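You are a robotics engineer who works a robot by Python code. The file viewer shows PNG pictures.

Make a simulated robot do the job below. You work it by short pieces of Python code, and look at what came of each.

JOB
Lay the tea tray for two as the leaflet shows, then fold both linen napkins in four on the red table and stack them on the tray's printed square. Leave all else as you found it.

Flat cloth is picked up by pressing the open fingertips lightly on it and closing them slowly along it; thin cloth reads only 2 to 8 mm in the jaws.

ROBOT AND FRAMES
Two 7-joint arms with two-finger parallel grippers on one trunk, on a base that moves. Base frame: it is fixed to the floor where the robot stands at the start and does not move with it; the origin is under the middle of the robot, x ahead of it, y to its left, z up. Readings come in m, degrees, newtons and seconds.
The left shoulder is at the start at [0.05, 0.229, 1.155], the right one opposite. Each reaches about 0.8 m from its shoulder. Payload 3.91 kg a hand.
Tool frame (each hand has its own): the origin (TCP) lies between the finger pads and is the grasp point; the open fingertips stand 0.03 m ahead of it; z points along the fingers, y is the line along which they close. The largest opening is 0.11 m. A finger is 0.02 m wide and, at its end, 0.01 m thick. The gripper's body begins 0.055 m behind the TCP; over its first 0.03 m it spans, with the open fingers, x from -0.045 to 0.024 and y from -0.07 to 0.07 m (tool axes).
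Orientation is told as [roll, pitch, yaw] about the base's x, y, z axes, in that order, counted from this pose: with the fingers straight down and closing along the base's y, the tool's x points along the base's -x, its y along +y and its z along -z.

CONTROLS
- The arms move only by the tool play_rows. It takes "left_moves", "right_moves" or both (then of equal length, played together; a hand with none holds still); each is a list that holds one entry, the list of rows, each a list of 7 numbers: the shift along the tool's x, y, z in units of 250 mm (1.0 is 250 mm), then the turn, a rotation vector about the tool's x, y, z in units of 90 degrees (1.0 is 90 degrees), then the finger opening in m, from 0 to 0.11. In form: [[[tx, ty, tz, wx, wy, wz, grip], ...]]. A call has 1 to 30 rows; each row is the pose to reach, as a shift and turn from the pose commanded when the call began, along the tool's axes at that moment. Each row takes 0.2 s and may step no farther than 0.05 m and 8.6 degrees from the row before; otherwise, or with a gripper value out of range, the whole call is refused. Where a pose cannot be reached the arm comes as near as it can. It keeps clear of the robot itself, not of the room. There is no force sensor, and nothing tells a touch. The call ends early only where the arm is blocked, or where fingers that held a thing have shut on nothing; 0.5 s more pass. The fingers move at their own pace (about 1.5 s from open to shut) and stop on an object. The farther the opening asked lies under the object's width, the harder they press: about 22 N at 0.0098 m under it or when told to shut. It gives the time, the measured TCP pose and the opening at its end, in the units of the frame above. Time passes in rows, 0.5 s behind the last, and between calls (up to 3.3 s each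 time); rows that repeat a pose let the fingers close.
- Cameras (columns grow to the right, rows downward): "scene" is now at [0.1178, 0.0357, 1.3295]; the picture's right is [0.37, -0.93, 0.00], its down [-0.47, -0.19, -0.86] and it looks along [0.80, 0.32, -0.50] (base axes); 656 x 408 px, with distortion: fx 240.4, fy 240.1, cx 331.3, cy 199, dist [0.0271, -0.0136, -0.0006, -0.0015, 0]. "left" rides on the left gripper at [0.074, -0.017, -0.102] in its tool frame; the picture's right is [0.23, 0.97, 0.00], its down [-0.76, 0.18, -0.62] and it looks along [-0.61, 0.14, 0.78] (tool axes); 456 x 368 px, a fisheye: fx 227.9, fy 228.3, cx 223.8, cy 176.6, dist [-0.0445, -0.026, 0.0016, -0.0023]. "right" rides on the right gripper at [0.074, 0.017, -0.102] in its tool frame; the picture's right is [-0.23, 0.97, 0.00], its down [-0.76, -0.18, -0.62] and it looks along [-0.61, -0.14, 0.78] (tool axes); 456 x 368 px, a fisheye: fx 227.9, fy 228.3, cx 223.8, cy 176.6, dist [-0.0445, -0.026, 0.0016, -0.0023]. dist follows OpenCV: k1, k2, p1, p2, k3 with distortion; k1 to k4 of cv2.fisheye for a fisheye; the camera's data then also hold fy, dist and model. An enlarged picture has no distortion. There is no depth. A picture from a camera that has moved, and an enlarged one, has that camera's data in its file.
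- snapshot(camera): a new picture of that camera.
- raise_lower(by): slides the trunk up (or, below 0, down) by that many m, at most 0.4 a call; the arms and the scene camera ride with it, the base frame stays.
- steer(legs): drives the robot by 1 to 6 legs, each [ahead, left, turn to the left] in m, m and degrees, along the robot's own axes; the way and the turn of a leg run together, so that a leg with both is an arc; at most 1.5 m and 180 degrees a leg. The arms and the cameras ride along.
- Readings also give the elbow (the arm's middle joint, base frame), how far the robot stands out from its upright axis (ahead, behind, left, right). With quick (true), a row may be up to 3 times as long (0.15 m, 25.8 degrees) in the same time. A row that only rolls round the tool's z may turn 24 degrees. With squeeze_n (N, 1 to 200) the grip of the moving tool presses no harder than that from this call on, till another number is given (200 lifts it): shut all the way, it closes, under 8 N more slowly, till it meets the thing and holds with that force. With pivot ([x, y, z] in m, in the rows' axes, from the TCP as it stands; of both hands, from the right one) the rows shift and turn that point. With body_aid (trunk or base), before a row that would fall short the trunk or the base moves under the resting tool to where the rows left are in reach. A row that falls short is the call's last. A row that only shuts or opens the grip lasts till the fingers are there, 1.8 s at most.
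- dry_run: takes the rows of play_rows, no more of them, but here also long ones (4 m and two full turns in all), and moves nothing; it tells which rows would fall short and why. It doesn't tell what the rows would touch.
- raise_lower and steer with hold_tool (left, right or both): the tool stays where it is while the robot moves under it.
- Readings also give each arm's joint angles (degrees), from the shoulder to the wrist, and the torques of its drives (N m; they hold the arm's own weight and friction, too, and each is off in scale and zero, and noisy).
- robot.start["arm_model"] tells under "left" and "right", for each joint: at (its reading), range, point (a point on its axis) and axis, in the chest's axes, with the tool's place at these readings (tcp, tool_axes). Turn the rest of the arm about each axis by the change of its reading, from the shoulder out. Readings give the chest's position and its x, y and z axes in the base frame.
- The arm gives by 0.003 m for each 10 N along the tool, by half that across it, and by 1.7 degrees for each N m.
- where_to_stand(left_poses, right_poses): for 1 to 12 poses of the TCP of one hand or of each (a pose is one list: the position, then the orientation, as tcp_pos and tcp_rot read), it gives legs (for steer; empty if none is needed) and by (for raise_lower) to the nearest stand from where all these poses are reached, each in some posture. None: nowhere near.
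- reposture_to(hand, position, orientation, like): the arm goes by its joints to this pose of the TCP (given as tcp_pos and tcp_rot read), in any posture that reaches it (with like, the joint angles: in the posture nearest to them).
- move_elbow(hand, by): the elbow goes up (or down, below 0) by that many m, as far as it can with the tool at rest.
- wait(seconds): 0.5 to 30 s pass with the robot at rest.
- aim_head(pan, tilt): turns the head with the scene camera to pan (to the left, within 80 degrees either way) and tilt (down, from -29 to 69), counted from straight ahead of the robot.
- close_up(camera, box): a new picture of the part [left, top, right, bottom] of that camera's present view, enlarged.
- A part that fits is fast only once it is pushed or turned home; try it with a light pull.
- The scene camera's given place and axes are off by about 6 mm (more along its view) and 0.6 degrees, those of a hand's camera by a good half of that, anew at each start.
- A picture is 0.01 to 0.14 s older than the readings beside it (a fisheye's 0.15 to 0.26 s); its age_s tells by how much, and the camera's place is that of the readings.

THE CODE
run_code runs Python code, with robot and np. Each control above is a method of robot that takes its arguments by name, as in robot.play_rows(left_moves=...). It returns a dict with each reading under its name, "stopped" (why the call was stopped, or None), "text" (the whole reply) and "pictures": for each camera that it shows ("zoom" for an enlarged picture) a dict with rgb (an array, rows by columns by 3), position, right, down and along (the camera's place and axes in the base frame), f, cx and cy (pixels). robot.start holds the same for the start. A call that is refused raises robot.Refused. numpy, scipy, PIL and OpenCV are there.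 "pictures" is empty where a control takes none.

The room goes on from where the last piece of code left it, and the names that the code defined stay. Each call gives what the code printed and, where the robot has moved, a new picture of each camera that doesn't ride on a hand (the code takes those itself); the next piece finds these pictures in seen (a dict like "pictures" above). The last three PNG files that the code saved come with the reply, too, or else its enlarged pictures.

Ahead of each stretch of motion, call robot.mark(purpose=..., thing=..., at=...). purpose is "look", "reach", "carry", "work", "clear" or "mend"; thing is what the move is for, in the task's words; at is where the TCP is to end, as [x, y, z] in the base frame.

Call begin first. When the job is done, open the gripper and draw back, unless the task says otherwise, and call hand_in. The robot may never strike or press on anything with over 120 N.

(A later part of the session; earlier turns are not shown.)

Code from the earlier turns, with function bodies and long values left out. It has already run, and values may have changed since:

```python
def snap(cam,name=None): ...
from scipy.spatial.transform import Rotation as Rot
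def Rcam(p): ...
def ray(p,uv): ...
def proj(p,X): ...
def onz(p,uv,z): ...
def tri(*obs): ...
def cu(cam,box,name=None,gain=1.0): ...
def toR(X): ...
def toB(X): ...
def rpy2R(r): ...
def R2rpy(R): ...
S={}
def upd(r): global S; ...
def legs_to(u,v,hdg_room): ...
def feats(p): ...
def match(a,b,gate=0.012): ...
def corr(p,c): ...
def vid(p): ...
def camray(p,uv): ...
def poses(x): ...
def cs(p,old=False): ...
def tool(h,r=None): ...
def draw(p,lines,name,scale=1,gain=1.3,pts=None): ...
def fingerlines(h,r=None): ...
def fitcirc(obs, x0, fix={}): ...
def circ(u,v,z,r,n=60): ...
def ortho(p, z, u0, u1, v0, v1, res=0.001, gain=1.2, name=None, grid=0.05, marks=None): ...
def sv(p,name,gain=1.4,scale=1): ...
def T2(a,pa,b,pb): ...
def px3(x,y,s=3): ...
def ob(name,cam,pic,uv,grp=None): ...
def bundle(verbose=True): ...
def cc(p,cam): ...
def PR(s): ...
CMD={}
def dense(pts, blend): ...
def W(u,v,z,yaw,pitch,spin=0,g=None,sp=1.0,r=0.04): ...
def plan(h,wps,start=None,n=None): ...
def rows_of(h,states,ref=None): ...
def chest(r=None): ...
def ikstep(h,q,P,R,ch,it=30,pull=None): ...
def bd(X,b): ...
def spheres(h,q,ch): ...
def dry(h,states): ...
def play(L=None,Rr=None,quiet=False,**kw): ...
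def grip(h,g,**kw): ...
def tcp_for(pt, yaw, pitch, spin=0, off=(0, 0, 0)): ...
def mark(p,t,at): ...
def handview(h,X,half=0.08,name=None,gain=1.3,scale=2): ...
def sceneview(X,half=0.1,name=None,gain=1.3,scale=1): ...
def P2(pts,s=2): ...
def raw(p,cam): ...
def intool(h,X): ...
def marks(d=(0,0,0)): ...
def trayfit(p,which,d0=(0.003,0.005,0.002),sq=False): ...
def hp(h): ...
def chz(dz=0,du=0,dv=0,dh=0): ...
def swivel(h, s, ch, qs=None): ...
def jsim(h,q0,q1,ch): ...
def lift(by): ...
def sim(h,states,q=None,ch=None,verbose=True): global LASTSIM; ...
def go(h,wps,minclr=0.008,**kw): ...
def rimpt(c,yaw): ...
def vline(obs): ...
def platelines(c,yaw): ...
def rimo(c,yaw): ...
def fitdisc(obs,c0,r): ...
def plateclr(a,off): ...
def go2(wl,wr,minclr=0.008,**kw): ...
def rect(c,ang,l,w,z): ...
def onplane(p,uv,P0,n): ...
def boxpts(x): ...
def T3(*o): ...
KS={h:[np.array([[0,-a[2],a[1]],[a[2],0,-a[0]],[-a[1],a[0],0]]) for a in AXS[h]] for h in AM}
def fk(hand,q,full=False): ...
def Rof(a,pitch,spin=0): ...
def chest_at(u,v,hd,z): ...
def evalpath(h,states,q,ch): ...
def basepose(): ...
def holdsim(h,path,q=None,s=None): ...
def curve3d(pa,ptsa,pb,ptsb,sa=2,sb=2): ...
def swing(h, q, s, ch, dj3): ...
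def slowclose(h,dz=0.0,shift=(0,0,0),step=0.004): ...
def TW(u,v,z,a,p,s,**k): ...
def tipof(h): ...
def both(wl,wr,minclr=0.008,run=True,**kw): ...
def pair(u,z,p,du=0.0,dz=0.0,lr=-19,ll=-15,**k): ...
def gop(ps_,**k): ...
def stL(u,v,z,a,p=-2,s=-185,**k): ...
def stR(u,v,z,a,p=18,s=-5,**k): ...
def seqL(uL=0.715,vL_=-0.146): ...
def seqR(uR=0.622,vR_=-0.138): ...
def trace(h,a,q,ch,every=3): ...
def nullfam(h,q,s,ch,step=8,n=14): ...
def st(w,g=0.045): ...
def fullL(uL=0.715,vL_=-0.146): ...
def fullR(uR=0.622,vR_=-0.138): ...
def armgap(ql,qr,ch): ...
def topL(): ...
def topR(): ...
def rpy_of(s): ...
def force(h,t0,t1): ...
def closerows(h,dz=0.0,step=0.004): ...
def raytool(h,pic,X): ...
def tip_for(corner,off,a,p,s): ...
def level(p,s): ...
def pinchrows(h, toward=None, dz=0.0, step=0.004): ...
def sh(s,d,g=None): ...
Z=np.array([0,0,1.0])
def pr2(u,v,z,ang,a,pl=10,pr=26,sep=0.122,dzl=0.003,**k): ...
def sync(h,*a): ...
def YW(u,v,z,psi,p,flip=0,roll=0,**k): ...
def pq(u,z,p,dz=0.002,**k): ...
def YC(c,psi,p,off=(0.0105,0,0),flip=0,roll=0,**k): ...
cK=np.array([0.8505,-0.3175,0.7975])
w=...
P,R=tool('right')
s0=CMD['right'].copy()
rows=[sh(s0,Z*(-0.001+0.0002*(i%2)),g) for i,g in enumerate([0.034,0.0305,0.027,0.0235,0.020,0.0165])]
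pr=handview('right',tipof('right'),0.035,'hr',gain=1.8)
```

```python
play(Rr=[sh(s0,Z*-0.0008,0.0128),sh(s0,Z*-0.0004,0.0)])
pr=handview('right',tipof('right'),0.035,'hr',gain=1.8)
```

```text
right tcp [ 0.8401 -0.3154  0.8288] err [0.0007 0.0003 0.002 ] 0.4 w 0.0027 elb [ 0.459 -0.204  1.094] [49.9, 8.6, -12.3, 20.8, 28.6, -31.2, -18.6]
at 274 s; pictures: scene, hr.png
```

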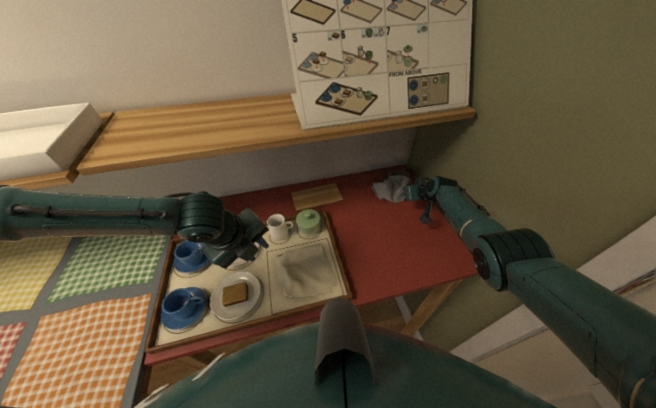

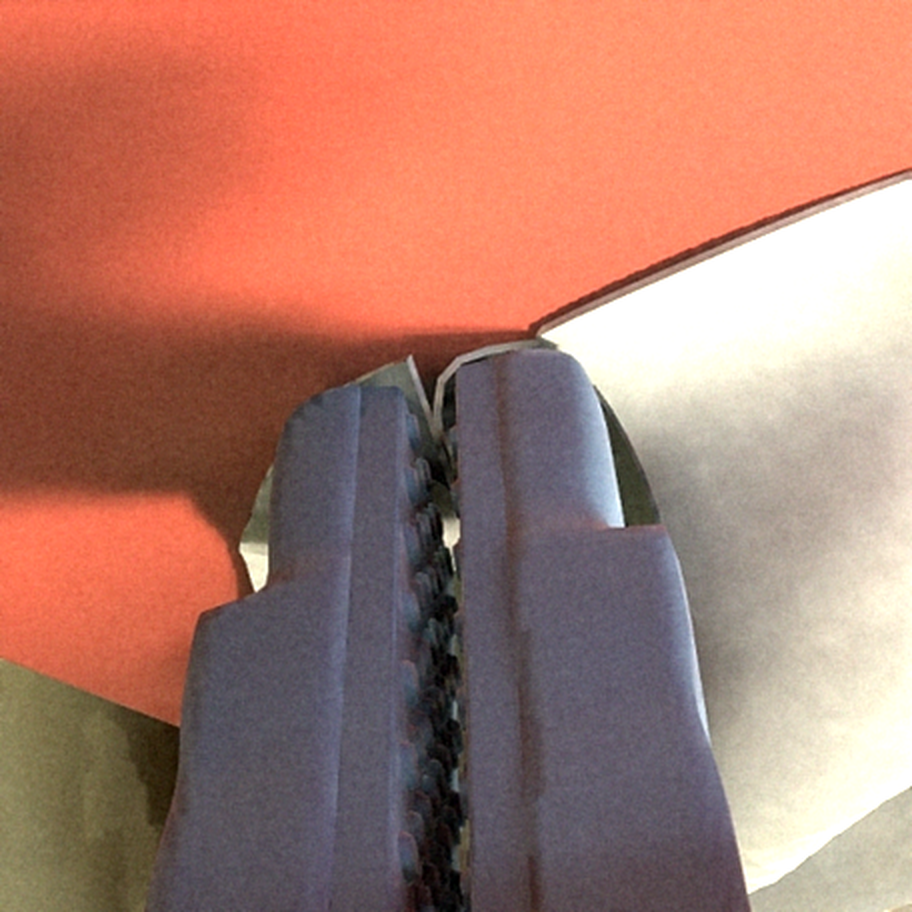

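```python
w=[YW(0.83,-0.305,0.84,-9,40,sp=0.5),YW(0.72,-0.24,0.90,-5,40,sp=0.7),YW(0.62,-0.12,0.95,0,40,sp=0.7)]
mark('work','grey linen napkin',w[-1]['s'])
a=plan('right',w);print(evalpath('right',a,S['right_joint angles'],chest())[:5],armgap(S['left_joint angles'],sim('right',a),chest()));dry('right',a)
go('right',w)
g4=sceneview([0.76,-0.2,0.85],0.16,'g4',1.5,2)
gr=handview('right',[0.76,-0.2,0.82],0.14,'gr',gain=1.5)
gl=handview('left',[0.76,-0.2,0.85],0.14,'gl',gain=1.5)
```

```text
right n 13 err 0.0001 margin 14 q [ -2.  17. -19. 130.   8. -83.  13.] elbow [ 0.221 -0.182  0.977] {('body', 'wall'): (0.016, 0), ('housing', 'wall'): (0.021, 0)}
(np.float64(0.0), 14, 4, np.float64(0.016), np.float64(0.241)) (0.205, 'body', 'body')
every row is in reach
right n 13 err 0.0001 margin 14 q [ -2.  17. -19. 130.   8. -83.  13.] elbow [ 0.221 -0.182  0.977] {('body', 'wall'): (0.016, 0), ('housing', 'wall'): (0.021, 0)}
right tcp [ 0.6003 -0.1197  0.9733] err [-0.0004  0.0003  0.0003] 0.2 w 0.0018 elb [ 0.221 -0.182  0.977] [-1.5, 16.6, -19.1, 130.1, 8.1, -83.1, 13.0]
at 277 s; pictures: scene, g4.png, gr.png, gl.png
```

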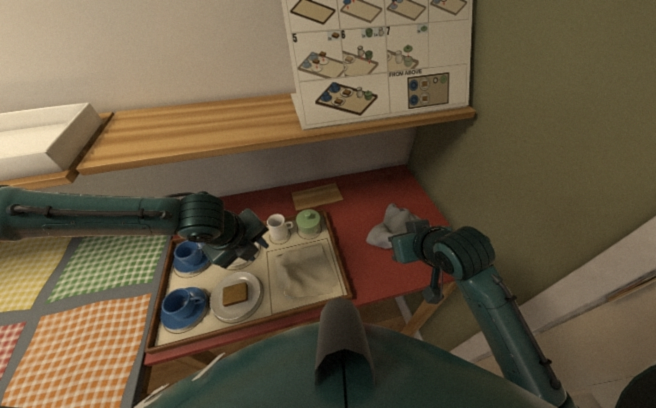

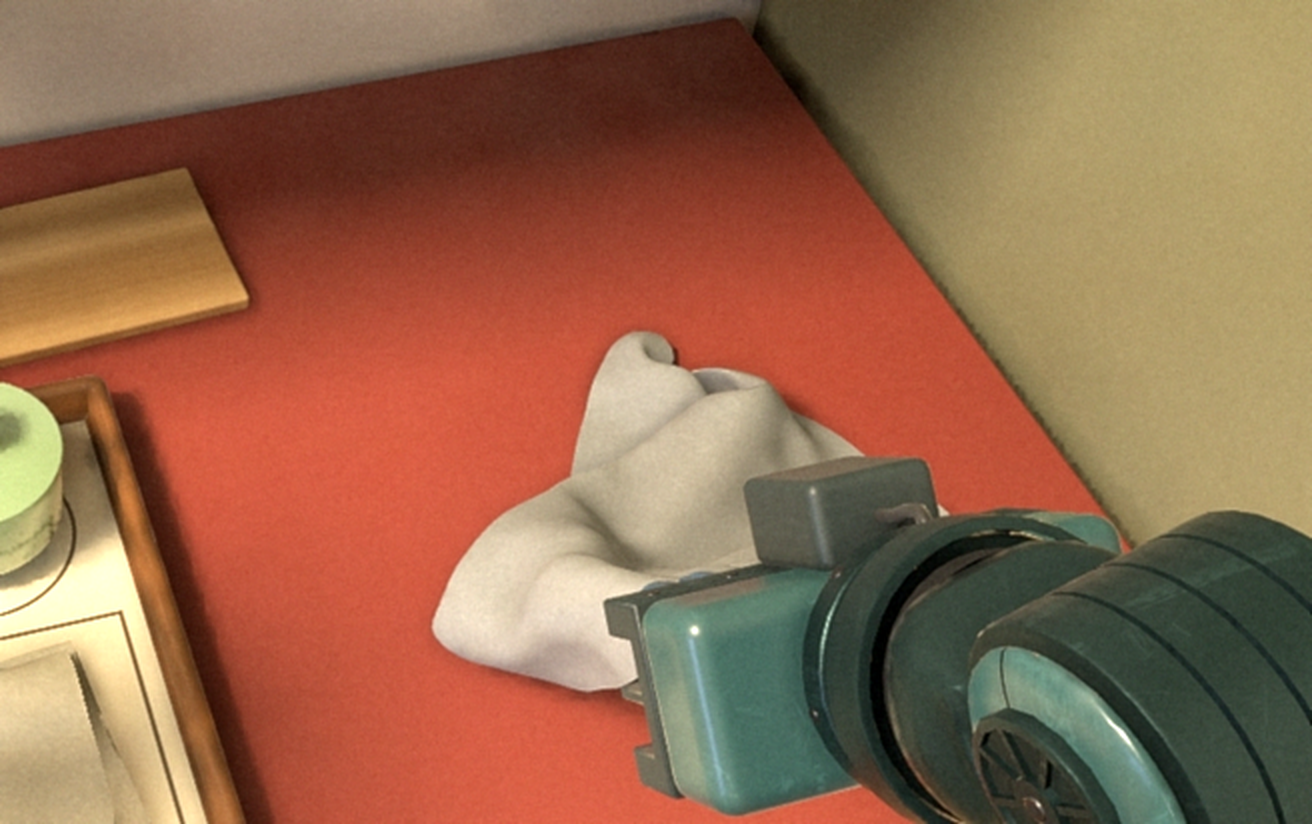

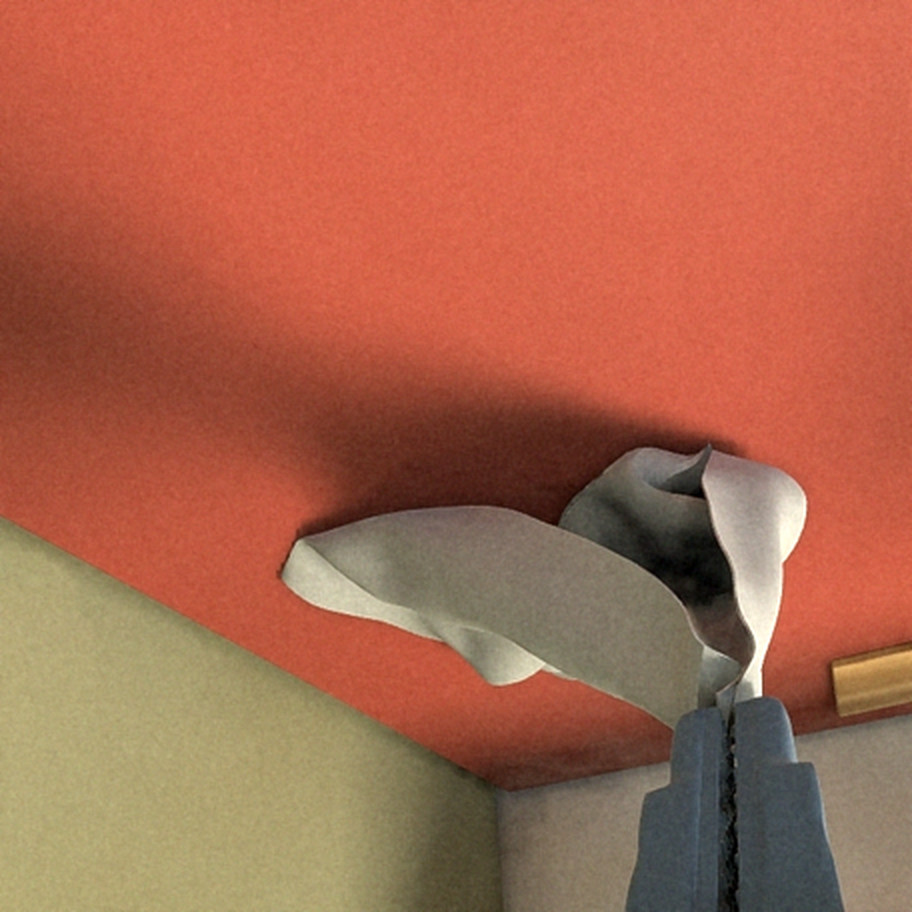

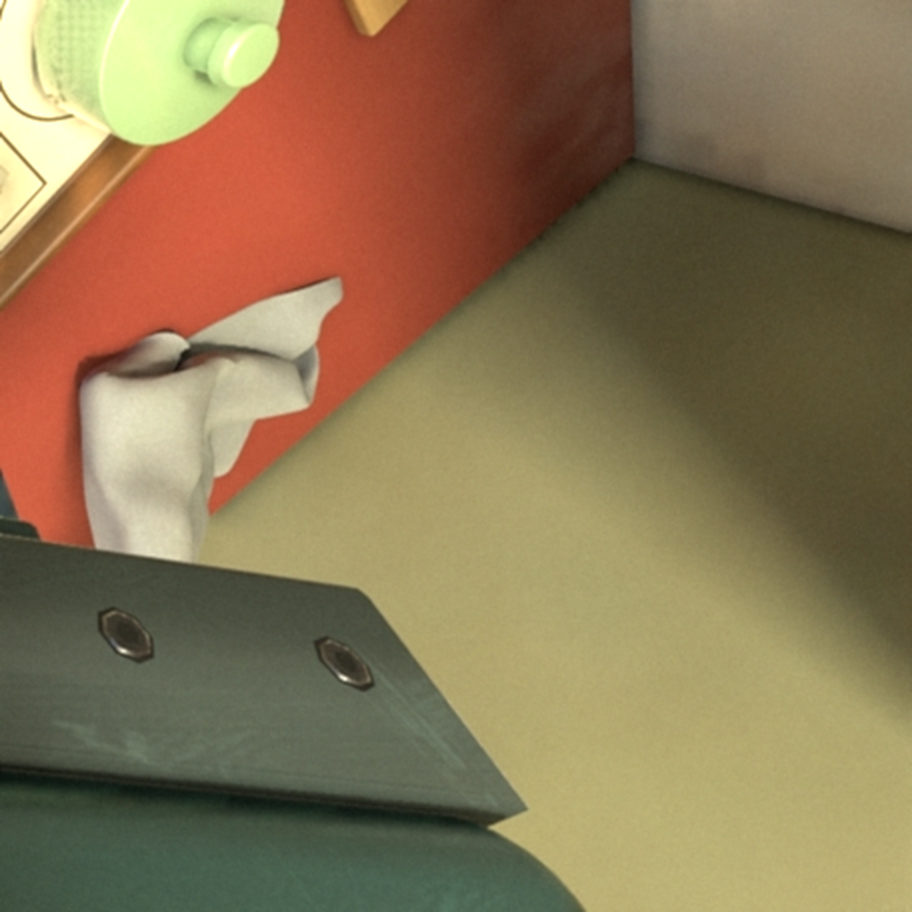

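```python
w=[YW(0.635,-0.13,1.05,0,46,sp=0.7),YW(0.67,-0.15,1.20,0,58,sp=0.7)]
mark('work','grey linen napkin',w[-1]['s'])
a=plan('right',w);print(evalpath('right',a,S['right_joint angles'],chest())[:5],armgap(S['left_joint angles'],sim('right',a),chest()));r=dry('right',a)
assert 'every row' in r['text']
go('right',w)
g4=sceneview([0.67,-0.15,1.0],0.22,'g4',1.3,2)
gr=handview('right',[0.67,-0.15,1.0],0.14,'gr',gain=1.4)
sv(hp('left'),'gl',1.4,2)
```

```text
right n 10 err 0.0000 margin 5 q [  34.   12.   -9.  137.   21. -108.   13.] elbow [ 0.395 -0.208  1.035] {}
(np.float64(0.0), 5, 4, np.float64(0.096), np.float64(0.243)) (0.282, 'wrist', 'body')
every row is in reach
right n 10 err 0.0000 margin 5 q [  34.   12.   -9.  137.   21. -108.   13.] elbow [ 0.395 -0.208  1.035] {}
right tcp [ 0.6444 -0.1501  1.2168] err [-0.0001 -0.0001  0.0009] 0.2 w 0.0018 elb [ 0.395 -0.211  1.036] [34.0, 12.9, -9.7, 137.3, 20.8, -107.5, 13.6]
at 281 s; pictures: scene, g4.png, gr.png, gl.png
```

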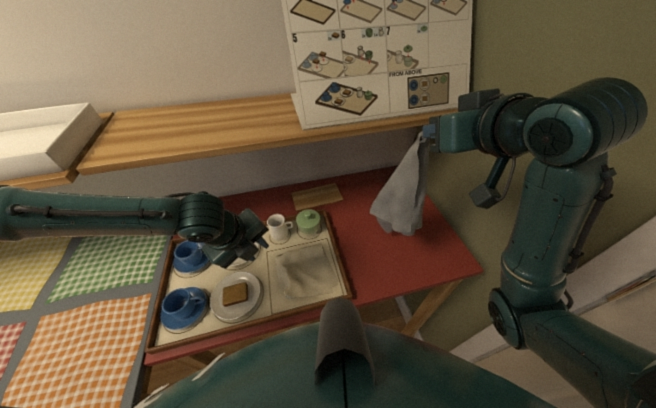

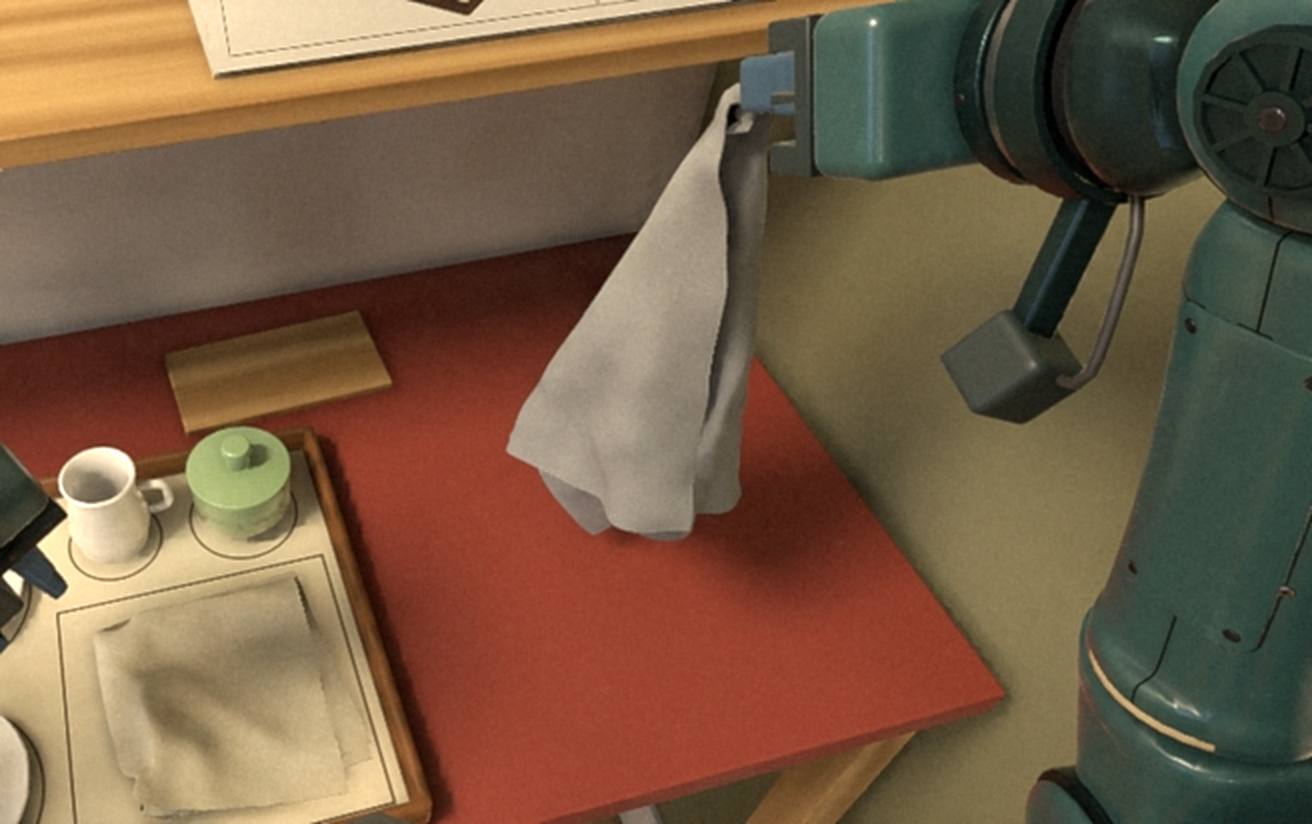

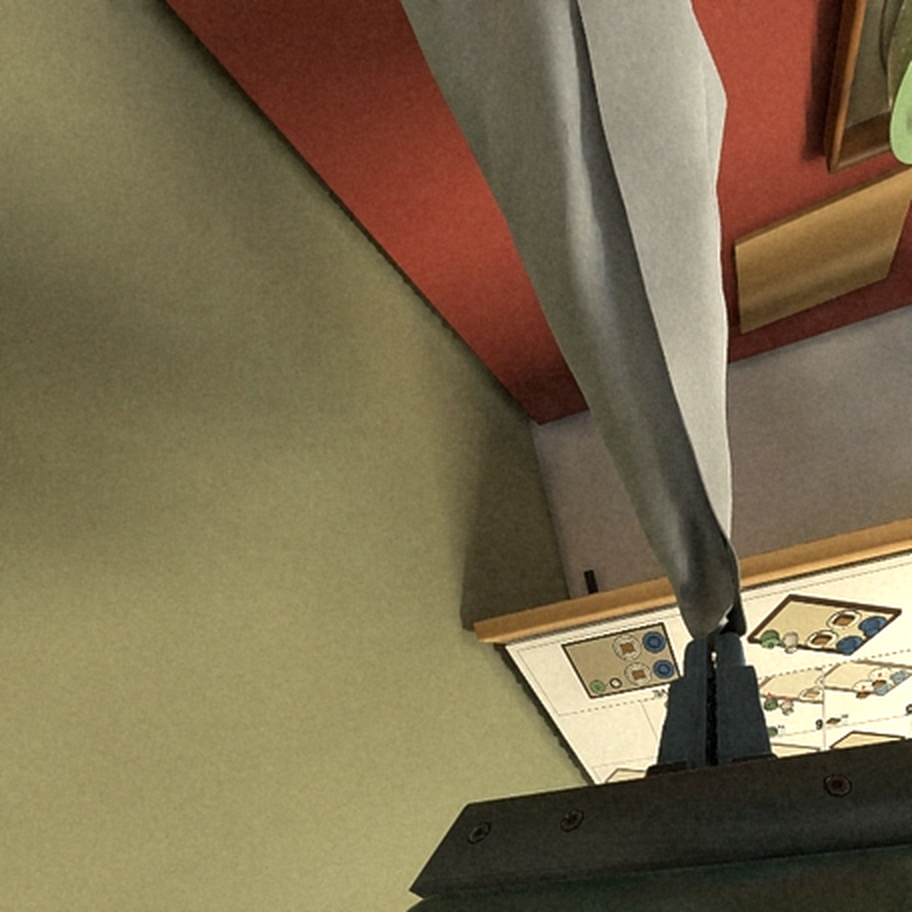

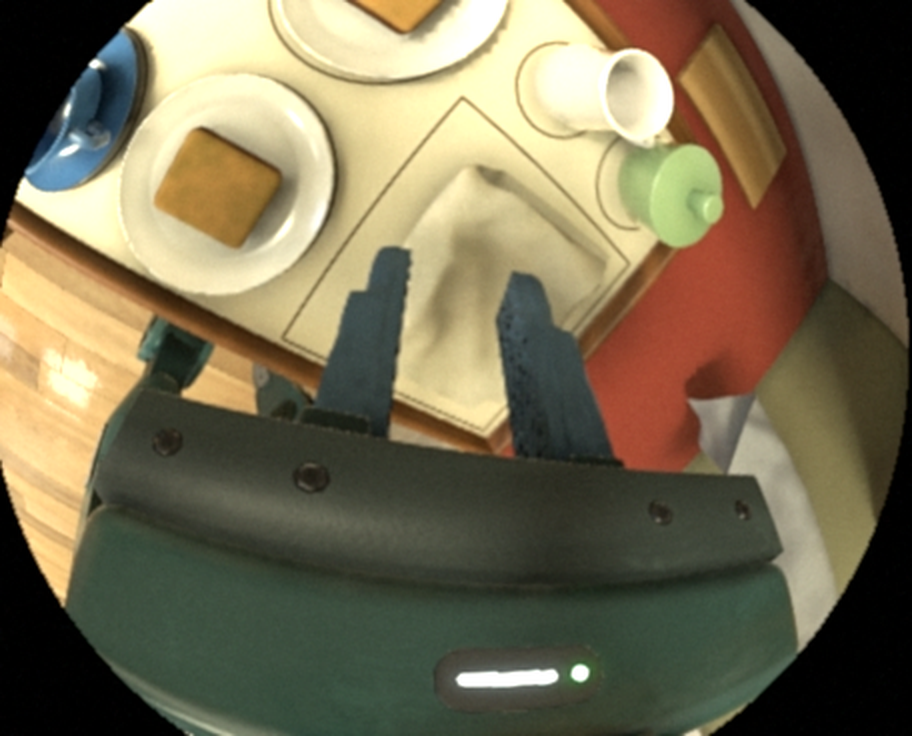

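```python
g5=sceneview([0.66,-0.14,0.95],0.075,'g5',1.4,2)
pr=hp('right');sv(pr,'hr',1.4,2)
gr=handview('right',[0.655,-0.14,0.93],0.09,'gr',gain=1.5)
```

```text
at 283 s; pictures: g5.png, hr.png, gr.png
```

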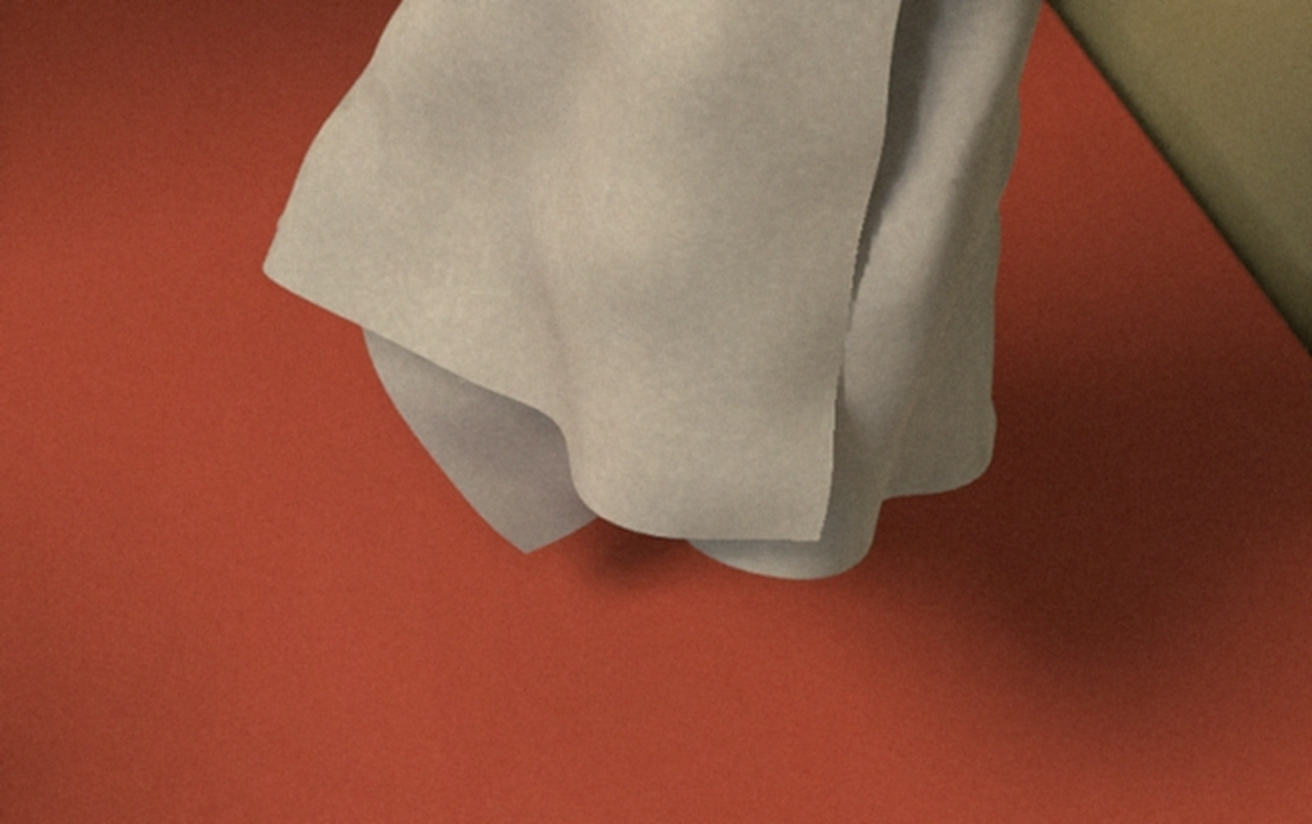

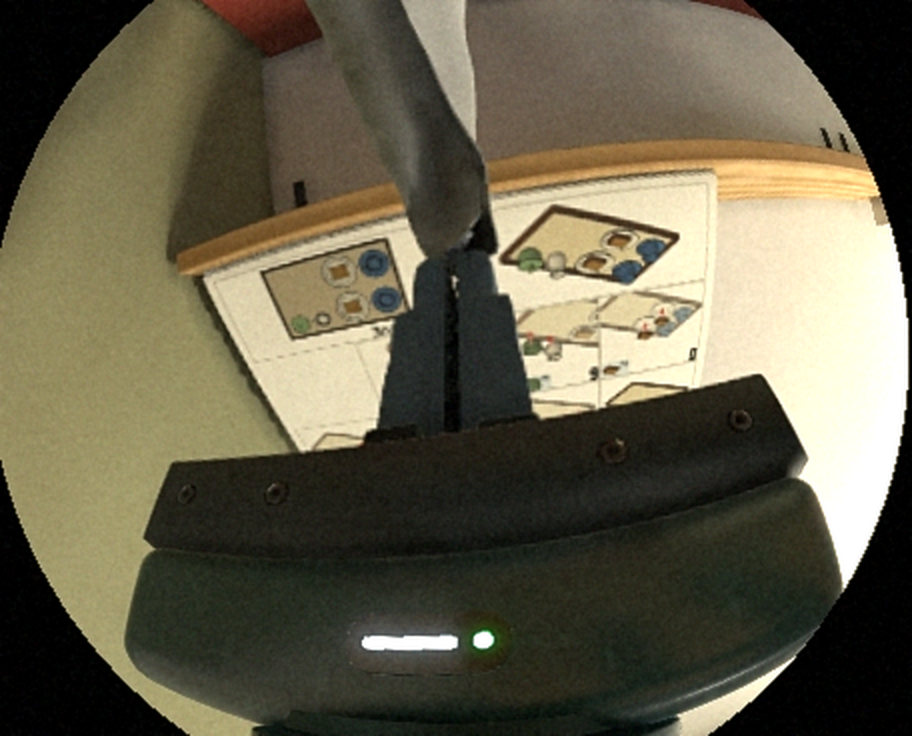

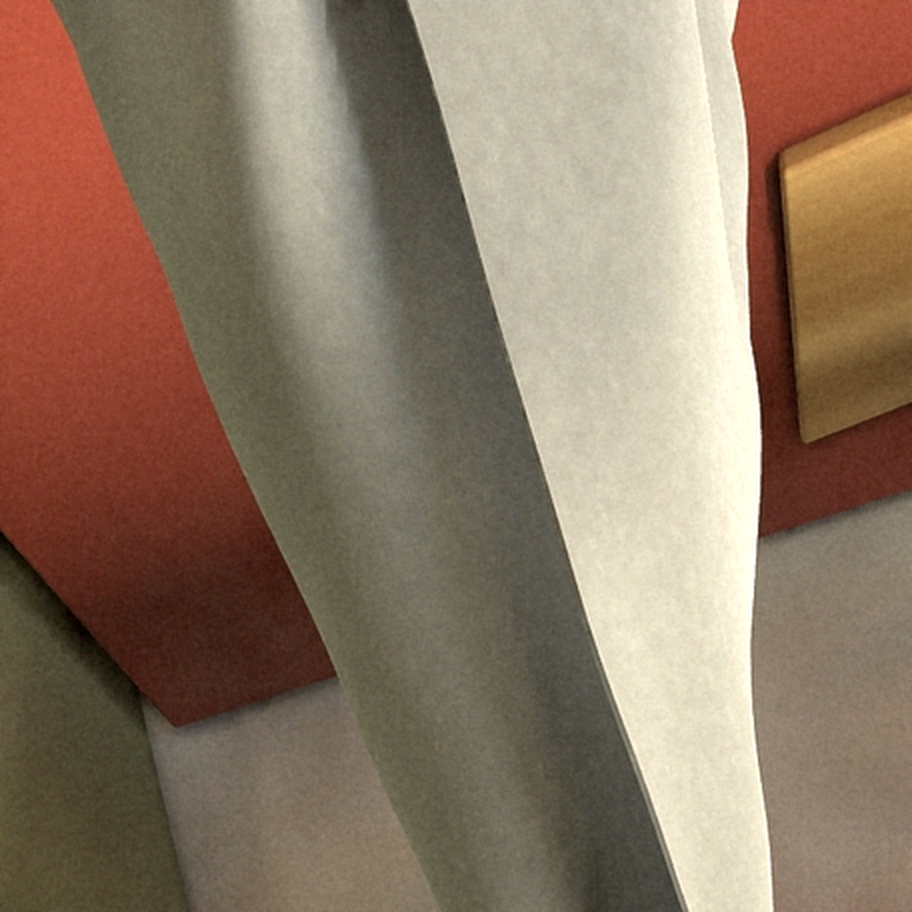

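```python
K1t=tipof('right');print(K1t)
def onsphere(p,uv,c,r):
    d=ray(p,uv)[0];o=p['position']-toB(c);b=o@d;t=-b+np.array([-1,1])*np.sqrt(max(0,b*b-o@o+r*r));return [toR(p['position']+d*x).round(3) for x in t]
for nm,uv,L in[('K2',(820,540),0.262),('e3',(690,538),0.264),('e5',(590,505),0.268),('e7',(555,420),0.272),('fold',(265,270),0.295),('K3',(527,552),0.375)]:
    print(nm,onsphere(g5,px3(*uv,2),K1t,L))
# edge seen by the right camera
for uv in[(410,0),(490,300),(560,530)]:
    d=ray(gr,px3(*uv,2))[0];ts=np.linspace(0.1,0.3,9);X=[gr['position']+d*t for t in ts];print([(toR(x).round(3).tolist(),(proj(g4,x)[0]*2).round(0).tolist()) for x in X[2:7]])
```

```text
[ 0.6699 -0.1501  1.201 ]
K2 [array([0.463, 0.006, 1.238]), array([ 0.634, -0.159,  0.942])]
e3 [array([0.466, 0.014, 1.237]), array([ 0.642, -0.138,  0.939])]
e5 [array([0.468, 0.021, 1.241]), array([ 0.656, -0.126,  0.934])]
e7 [array([0.469, 0.026, 1.251]), array([ 0.678, -0.13 ,  0.93 ])]
fold [array([0.467, 0.05 , 1.277]), array([ 0.735, -0.096,  0.918])]
K3 [array([0.404, 0.073, 1.343]), array([ 0.713, -0.158,  0.829])]
[([0.614, -0.149, 1.088], [761.0, 374.0]), ([0.629, -0.151, 1.068], [736.0, 379.0]), ([0.645, -0.153, 1.049], [712.0, 384.0]), ([0.66, -0.155, 1.029], [691.0, 388.0]), ([0.675, -0.157, 1.01], [672.0, 391.0])]
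[([0.625, -0.148, 1.098], [753.0, 341.0]), ([0.642, -0.15, 1.08], [727.0, 343.0]), ([0.66, -0.152, 1.062], [703.0, 344.0]), ([0.677, -0.154, 1.044], [681.0, 345.0]), ([0.694, -0.156, 1.026], [661.0, 346.0])]
[([0.636, -0.147, 1.108], [745.0, 308.0]), ([0.655, -0.148, 1.092], [717.0, 306.0]), ([0.674, -0.15, 1.076], [692.0, 304.0]), ([0.693, -0.152, 1.06], [670.0, 302.0]), ([0.712, -0.154, 1.044], [649.0, 300.0])]
at 283 s; pictures: none, as the robot has not moved
```

```python
ch=chest();K2=np.array([0.634,-0.159,0.942]);rel=K2-K1t
for (u_,v_,z_,ps,p_) in[(0.67,-0.15,1.2,-40,58),(0.68,-0.17,1.19,-55,58),(0.68,-0.19,1.19,-70,58),(0.70,-0.20,1.19,-55,58),(0.70,-0.16,1.19,-55,58)]:
    a=plan('right',[YW(u_,v_,z_,ps,p_)]);e=evalpath('right',a,S['right_joint angles'],ch);k2=np.array([u_,v_,z_])+Rot.from_euler('z',ps,degrees=True).apply(rel)
    print((u_,v_,z_,ps),[float(x) for x in e[:5]],e[5].round(0),'elb',spheres('right',e[5],ch)[0][1].round(2),'K2',k2.round(3))
    for psl,pl_ in[(55+ps-15,50),(55+ps-15,65)]:
        d=np.array([np.cos(np.radians(psl)),np.sin(np.radians(psl)),0])
        b=plan('left',[YW(*(k2-d*0.05+Z*0.02),psl,pl_),YW(*(k2+d*0.015+Z*0.005),psl,pl_)]);el=evalpath('left',b,S['left_joint angles'],ch)
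        print('     L',psl,pl_,[float(x) for x in el[:5]],el[5].round(0),armgap(el[5],e[5],ch))
```

```text
Traceback (most recent call last):
  File "code167", line 3, in <module>
    a=plan('right',[YW(u_,v_,z_,ps,p_)]);e=evalpath('right',a,S['right_joint angles'],ch);k2=np.array([u_,v_,z_])+Rot.from_euler('z',ps,degrees=True).apply(rel)
                                           ~~~~~~~~^^^^^^^^^^^^^^^^^^^^^^^^^^^^^^^^^^^^^^
  File "code83", line 23, in evalpath
    q,e=ikstep(h,q,*PR(s),ch);em=max(em,e);m=np.minimum(q-rg[:,0],rg[:,1]-q);m[3]=min(m[3],q[3]-15)
        ~~~~~~^^^^^^^^^^^^^^^
  File "code22", line 50, in ikstep
    p,r,pts,ax=fk(h,q,True);e=np.r_[Pc-p,0.2*Rot.from_matrix(Rc@r.T).as_rotvec()]
               ~~^^^^^^^^^^
  File "code83", line 6, in fk
    p=PTS[hand][i];pts[i]=R@p+t;axs[i]=R@AXS[hand][i];Ri=I3+sn[i]*KS[hand][i]+cn[i]*K2[hand][i];t=t+R@(p-Ri@p);R=R@Ri
                                                                                    ~~^^^^^^
IndexError: only integers, slices (`:`), ellipsis (`...`), numpy.newaxis (`None`) and integer or boolean arrays are valid indices
at 283 s; pictures: none, as the robot has not moved
```

```python
K2={h:[k@k for k in KS[h]] for h in KS}
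ch=chest();print(toR(ch[0]+ch[1]@fk('right',S['right_joint angles'])[0]),toR(tool('right')[0]))
C2=np.array([0.634,-0.159,0.942]);rel=C2-K1t
for (u_,v_,z_,ps,p_) in[(0.67,-0.15,1.2,-40,58),(0.68,-0.17,1.19,-55,58),(0.68,-0.19,1.19,-70,58),(0.70,-0.20,1.19,-55,58),(0.70,-0.16,1.19,-55,58)]:
    a=plan('right',[YW(u_,v_,z_,ps,p_)]);e=evalpath('right',a,S['right_joint angles'],ch);k2=np.array([u_,v_,z_])+Rot.from_euler('z',ps,degrees=True).apply(rel)
    print((u_,v_,z_,ps),[float(x) for x in e[:5]],e[5].round(0),'elb',spheres('right',e[5],ch)[0][1].round(2),'K2',k2.round(3))
    for psl,pl_ in[(55+ps-15,50),(55+ps-15,65)]:
        d=np.array([np.cos(np.radians(psl)),np.sin(np.radians(psl)),0])
        b=plan('left',[YW(*(k2-d*0.05+Z*0.02),psl,pl_),YW(*(k2+d*0.015+Z*0.005),psl,pl_)]);el=evalpath('left',b,S['left_joint angles'],ch)
        print('     L',psl,pl_,[float(x) for x in el[:5]],el[5].round(0),armgap(el[5],e[5],ch))
```

```text
[ 0.6442 -0.1498  1.2169] [ 0.6444 -0.1501  1.2168]
(0.67, -0.15, 1.2, -40) [0.0, 0.0, 6.0, -0.027, 0.27] [  97.   34.  -89.  127.   43. -114.  106.] elb [ 0.45 -0.32  1.31] K2 [ 0.637 -0.134  0.941]
     L 0 50 [0.0, 1.0, 2.0, 0.072, 0.205] [ 52. -21. -89.  67.   2. -99.  98.] (0.052, 'fore', 'cam')
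     L 0 65 [0.01, 0.0, 2.0, 0.073, 0.158] [ 39. -23. -85.  62. -28. -97.  94.] (0.107, 'fore', 'cam')
(0.68, -0.17, 1.19, -55) [0.0, 0.0, 6.0, -0.029, 0.29] [ 106.   28. -101.  117.   53. -115.  120.] elb [ 0.46 -0.29  1.35] K2 [ 0.652 -0.146  0.931]
     L -15 50 [0.0, 9.0, 2.0, 0.073, 0.215] [ 50. -14. -87.  73.  -1. -87.  87.] (0.067, 'fore', 'cam')
     L -15 65 [0.0, 8.0, 2.0, 0.073, 0.188] [ 45. -15. -91.  71. -20. -86.  93.] (0.117, 'fore', 'cam')
(0.68, -0.19, 1.19, -70) [0.0, 0.0, 6.0, -0.031, 0.302] [ 113.   22. -111.  107.   66. -114.  130.] elb [ 0.47 -0.27  1.39] K2 [ 0.659 -0.159  0.931]
     L -30 50 [0.0, 14.0, 2.0, 0.073, 0.226] [ 50.  -9. -84.  77.   1. -75.  74.] (0.083, 'fore', 'cam')
     L -30 65 [0.0, 15.0, 2.0, 0.073, 0.196] [ 43.  -8. -87.  77. -21. -70.  83.] (0.134, 'fore', 'cam')
(0.7, -0.2, 1.19, -55) [0.0, 0.0, 6.0, -0.029, 0.302] [  99.   32.  -94.  114.   44. -115.  110.] elb [ 0.45 -0.31  1.32] K2 [ 0.672 -0.176  0.931]
     L -15 50 [0.0, 3.0, 2.0, 0.072, 0.218] [ 52. -20. -86.  60.   1. -81.  86.] (0.069, 'fore', 'cam')
     L -15 65 [0.0, 3.0, 2.0, 0.073, 0.198] [ 47. -20. -90.  59. -19. -79.  93.] (0.118, 'fore', 'cam')
(0.7, -0.16, 1.19, -55) [0.0, 1.0, 6.0, -0.02, 0.295] [ 105.   25. -100.  112.   52. -114.  118.] elb [ 0.47 -0.28  1.35] K2 [ 0.672 -0.136  0.931]
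     L -15 50 [0.0, 11.0, 2.0, 0.072, 0.226] [ 51. -12. -86.  73.   0. -85.  86.] (0.069, 'fore', 'cam')
     L -15 65 [0.0, 11.0, 2.0, 0.073, 0.2] [ 45. -12. -90.  72. -20. -84.  92.] (0.119, 'fore', 'cam')
at 283 s; pictures: none, as the robot has not moved
```

```python
for (u_,v_,z_,ps,p_) in[(0.70,-0.14,1.19,-35,72),(0.70,-0.15,1.19,-45,78),(0.72,-0.16,1.19,-45,72),(0.72,-0.17,1.19,-50,82),(0.73,-0.15,1.19,-40,80),(0.72,-0.19,1.19,-55,85)]:
    a=plan('right',[YW(u_,v_,z_,ps,p_)]);e=evalpath('right',a,S['right_joint angles'],ch);k2=np.array([u_,v_,z_])+Rot.from_euler('z',ps,degrees=True).apply(rel)
    print((u_,v_,z_,ps,p_),[float(x) for x in e[:5]],e[5].round(0),'elb',spheres('right',e[5],ch)[0][1].round(2),'K2',k2.round(3))
    for psl,pl_ in[(-10,55)]:
        d=np.array([np.cos(np.radians(psl)),np.sin(np.radians(psl)),0])
        b=plan('left',[YW(*(k2-d*0.05+Z*0.02),psl,pl_),YW(*(k2+d*0.015+Z*0.005),psl,pl_)]);el=evalpath('left',b,S['left_joint angles'],ch)
        print('     L',psl,pl_,[float(x) for x in el[:5]],el[5].round(0),armgap(el[5],e[5],ch))
```

```text
(0.7, -0.14, 1.19, -35, 72) [0.0, 7.0, 4.0, 0.094, 0.266] [  34.    6.  -39.  127.  -34. -104.   39.] elb [ 0.4  -0.17  1.03] K2 [ 0.665 -0.127  0.931]
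     L -10 55 [0.0, 10.0, 2.0, 0.072, 0.211] [ 49. -13. -88.  73.  -6. -90.  91.] (-0.031, 'wrist', 'fore')
(0.7, -0.15, 1.19, -45, 78) [0.0, 6.0, 4.0, 0.093, 0.264] [  34.    5.  -43.  121.  -47. -104.   44.] elb [ 0.41 -0.16  1.03] K2 [ 0.668 -0.131  0.931]
     L -10 55 [0.0, 9.0, 2.0, 0.072, 0.213] [ 49. -14. -88.  72.  -6. -89.  91.] (-0.041, 'wrist', 'fore')
(0.72, -0.16, 1.19, -45, 72) [0.0, 7.0, 4.0, 0.094, 0.276] [  39.    5.  -39.  117.  -39. -107.   44.] elb [ 0.43 -0.17  1.04] K2 [ 0.688 -0.141  0.931]
     L -10 55 [0.0, 8.0, 2.0, 0.072, 0.226] [ 51. -15. -87.  66.  -5. -85.  90.] (-0.037, 'wrist', 'fore')
(0.72, -0.17, 1.19, -50, 82) [0.0, 7.0, 4.0, 0.093, 0.263] [ 34.   5. -42. 114. -52. -99.  48.] elb [ 0.41 -0.16  1.03] K2 [ 0.69  -0.148  0.931]
     L -10 55 [0.0, 6.0, 2.0, 0.072, 0.223] [ 51. -17. -87.  63.  -5. -84.  91.] (-0.033, 'wrist', 'fore')
(0.73, -0.15, 1.19, -40, 80) [0.0, 7.0, 4.0, 0.093, 0.258] [ 32.   5. -40. 118. -45. -94.  44.] elb [ 0.4  -0.16  1.02] K2 [ 0.697 -0.134  0.931]
     L -10 55 [0.0, 9.0, 2.0, 0.072, 0.23] [ 51. -14. -86.  67.  -5. -85.  90.] (-0.026, 'wrist', 'fore')
(0.72, -0.19, 1.19, -55, 85) [0.0, 7.0, 4.0, 0.093, 0.264] [ 34.   5. -41. 111. -57. -98.  50.] elb [ 0.41 -0.16  1.03] K2 [ 0.692 -0.166  0.931]
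     L -10 55 [0.0, 2.0, 2.0, 0.072, 0.213] [ 52. -21. -87.  57.  -4. -81.  91.] (-0.041, 'fore', 'fore')
at 283 s; pictures: none, as the robot has not moved
```

```python
w=[YW(0.69,-0.155,1.17,0,56,sp=0.5),YW(0.695,-0.08,1.052,0,46,sp=0.45)]
mark('work','grey linen napkin',[0.71,-0.27,0.92])
a=plan('right',w);print(evalpath('right',a,S['right_joint angles'],chest())[:5],armgap(S['left_joint angles'],sim('right',a),chest()));r=dry('right',a)
assert 'every row' in r['text']
go('right',w)
g4=sceneview([0.69,-0.11,0.86],0.13,'g4',1.4,2)
gr=handview('right',[0.68,-0.1,0.85],0.11,'gr',gain=1.4)
gl=handview('left',[0.68,-0.1,0.83],0.1,'gl',gain=1.4)
```

```text
right n 9 err 0.0000 margin 8 q [ 20.   9. -26. 126.   6. -95.  17.] elbow [ 0.341 -0.168  0.994] {}
(np.float64(0.0), 8, 4, np.float64(0.093), np.float64(0.242)) (0.169, 'housing', 'body')
every row is in reach
right n 9 err 0.0000 margin 8 q [ 20.   9. -26. 126.   6. -95.  17.] elbow [ 0.341 -0.168  0.994] {}
right tcp [ 0.6731 -0.0793  1.0735] err [-0.0003  0.0007  0.0007] 0.1 w 0.0018 elb [ 0.342 -0.169  0.995] [20.5, 8.7, -26.3, 125.7, 5.9, -95.0, 17.9]
at 287 s; pictures: scene, g4.png, gr.png, gl.png
```

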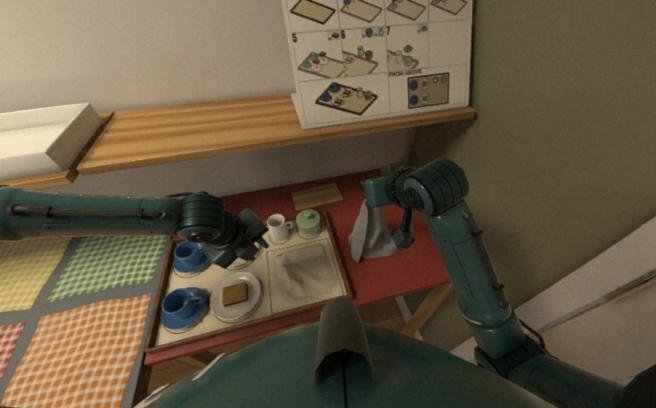

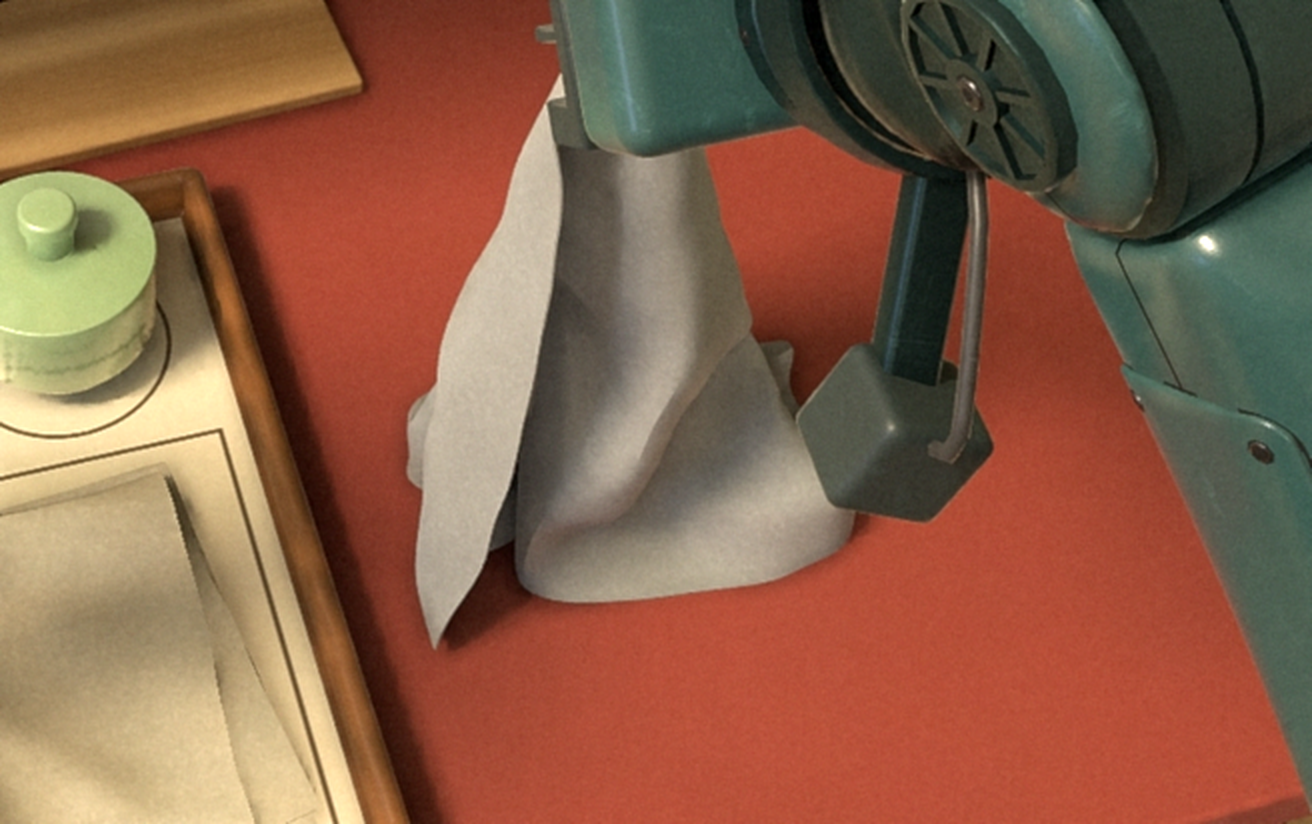

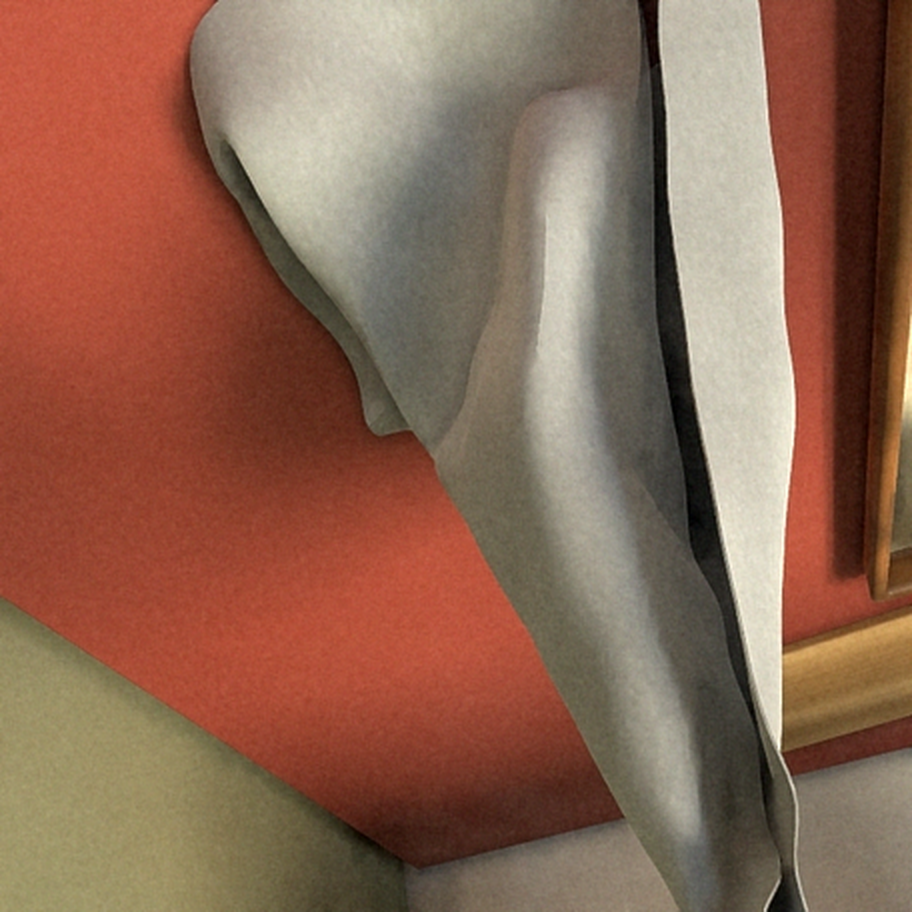

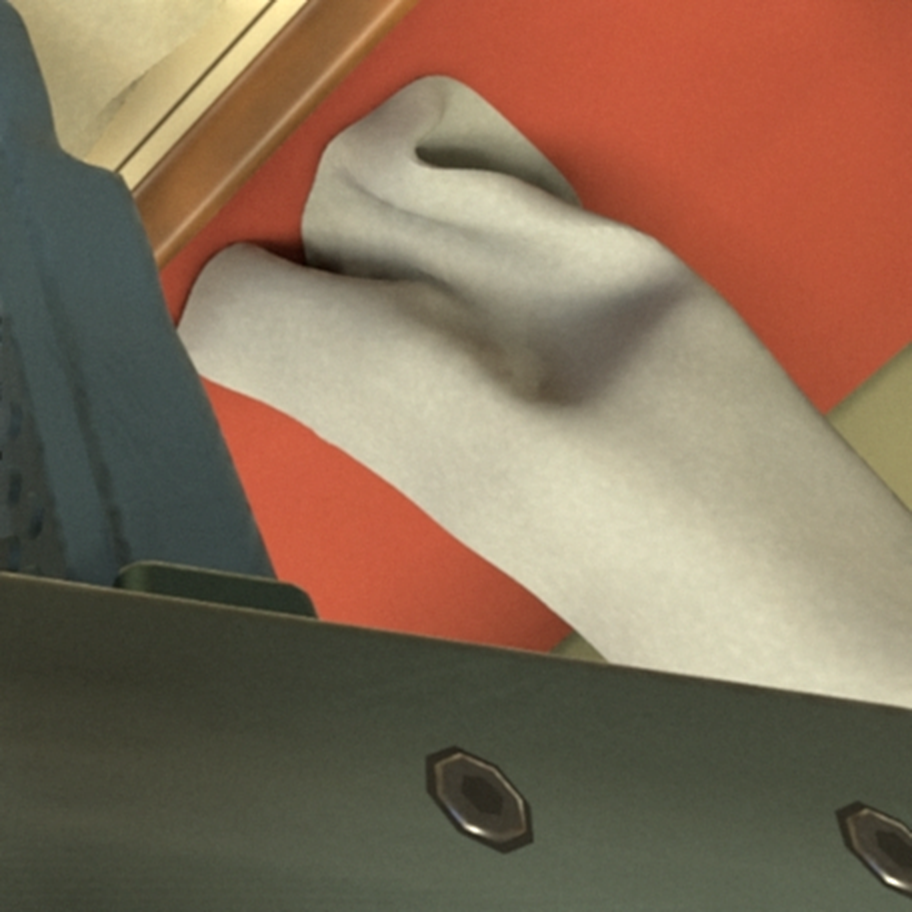

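```python
g5=sceneview([0.67,-0.05,0.83],0.055,'g5',1.4,2)
pr=hp('right');sv(pr,'hr',1.3,2)
gl=handview('left',[0.66,-0.04,0.82],0.06,'gl',gain=1.4)
print(toR(onz(g4,px3(437,648,2),0.80)),onsphere(g4,px3(437,648,2),tipof('right'),0.257))
```

```text
[ 0.6624 -0.0294  0.8   ] [array([0.492, 0.048, 1.147]), array([ 0.661, -0.029,  0.803])]
at 287 s; pictures: g5.png, hr.png, gl.png
```

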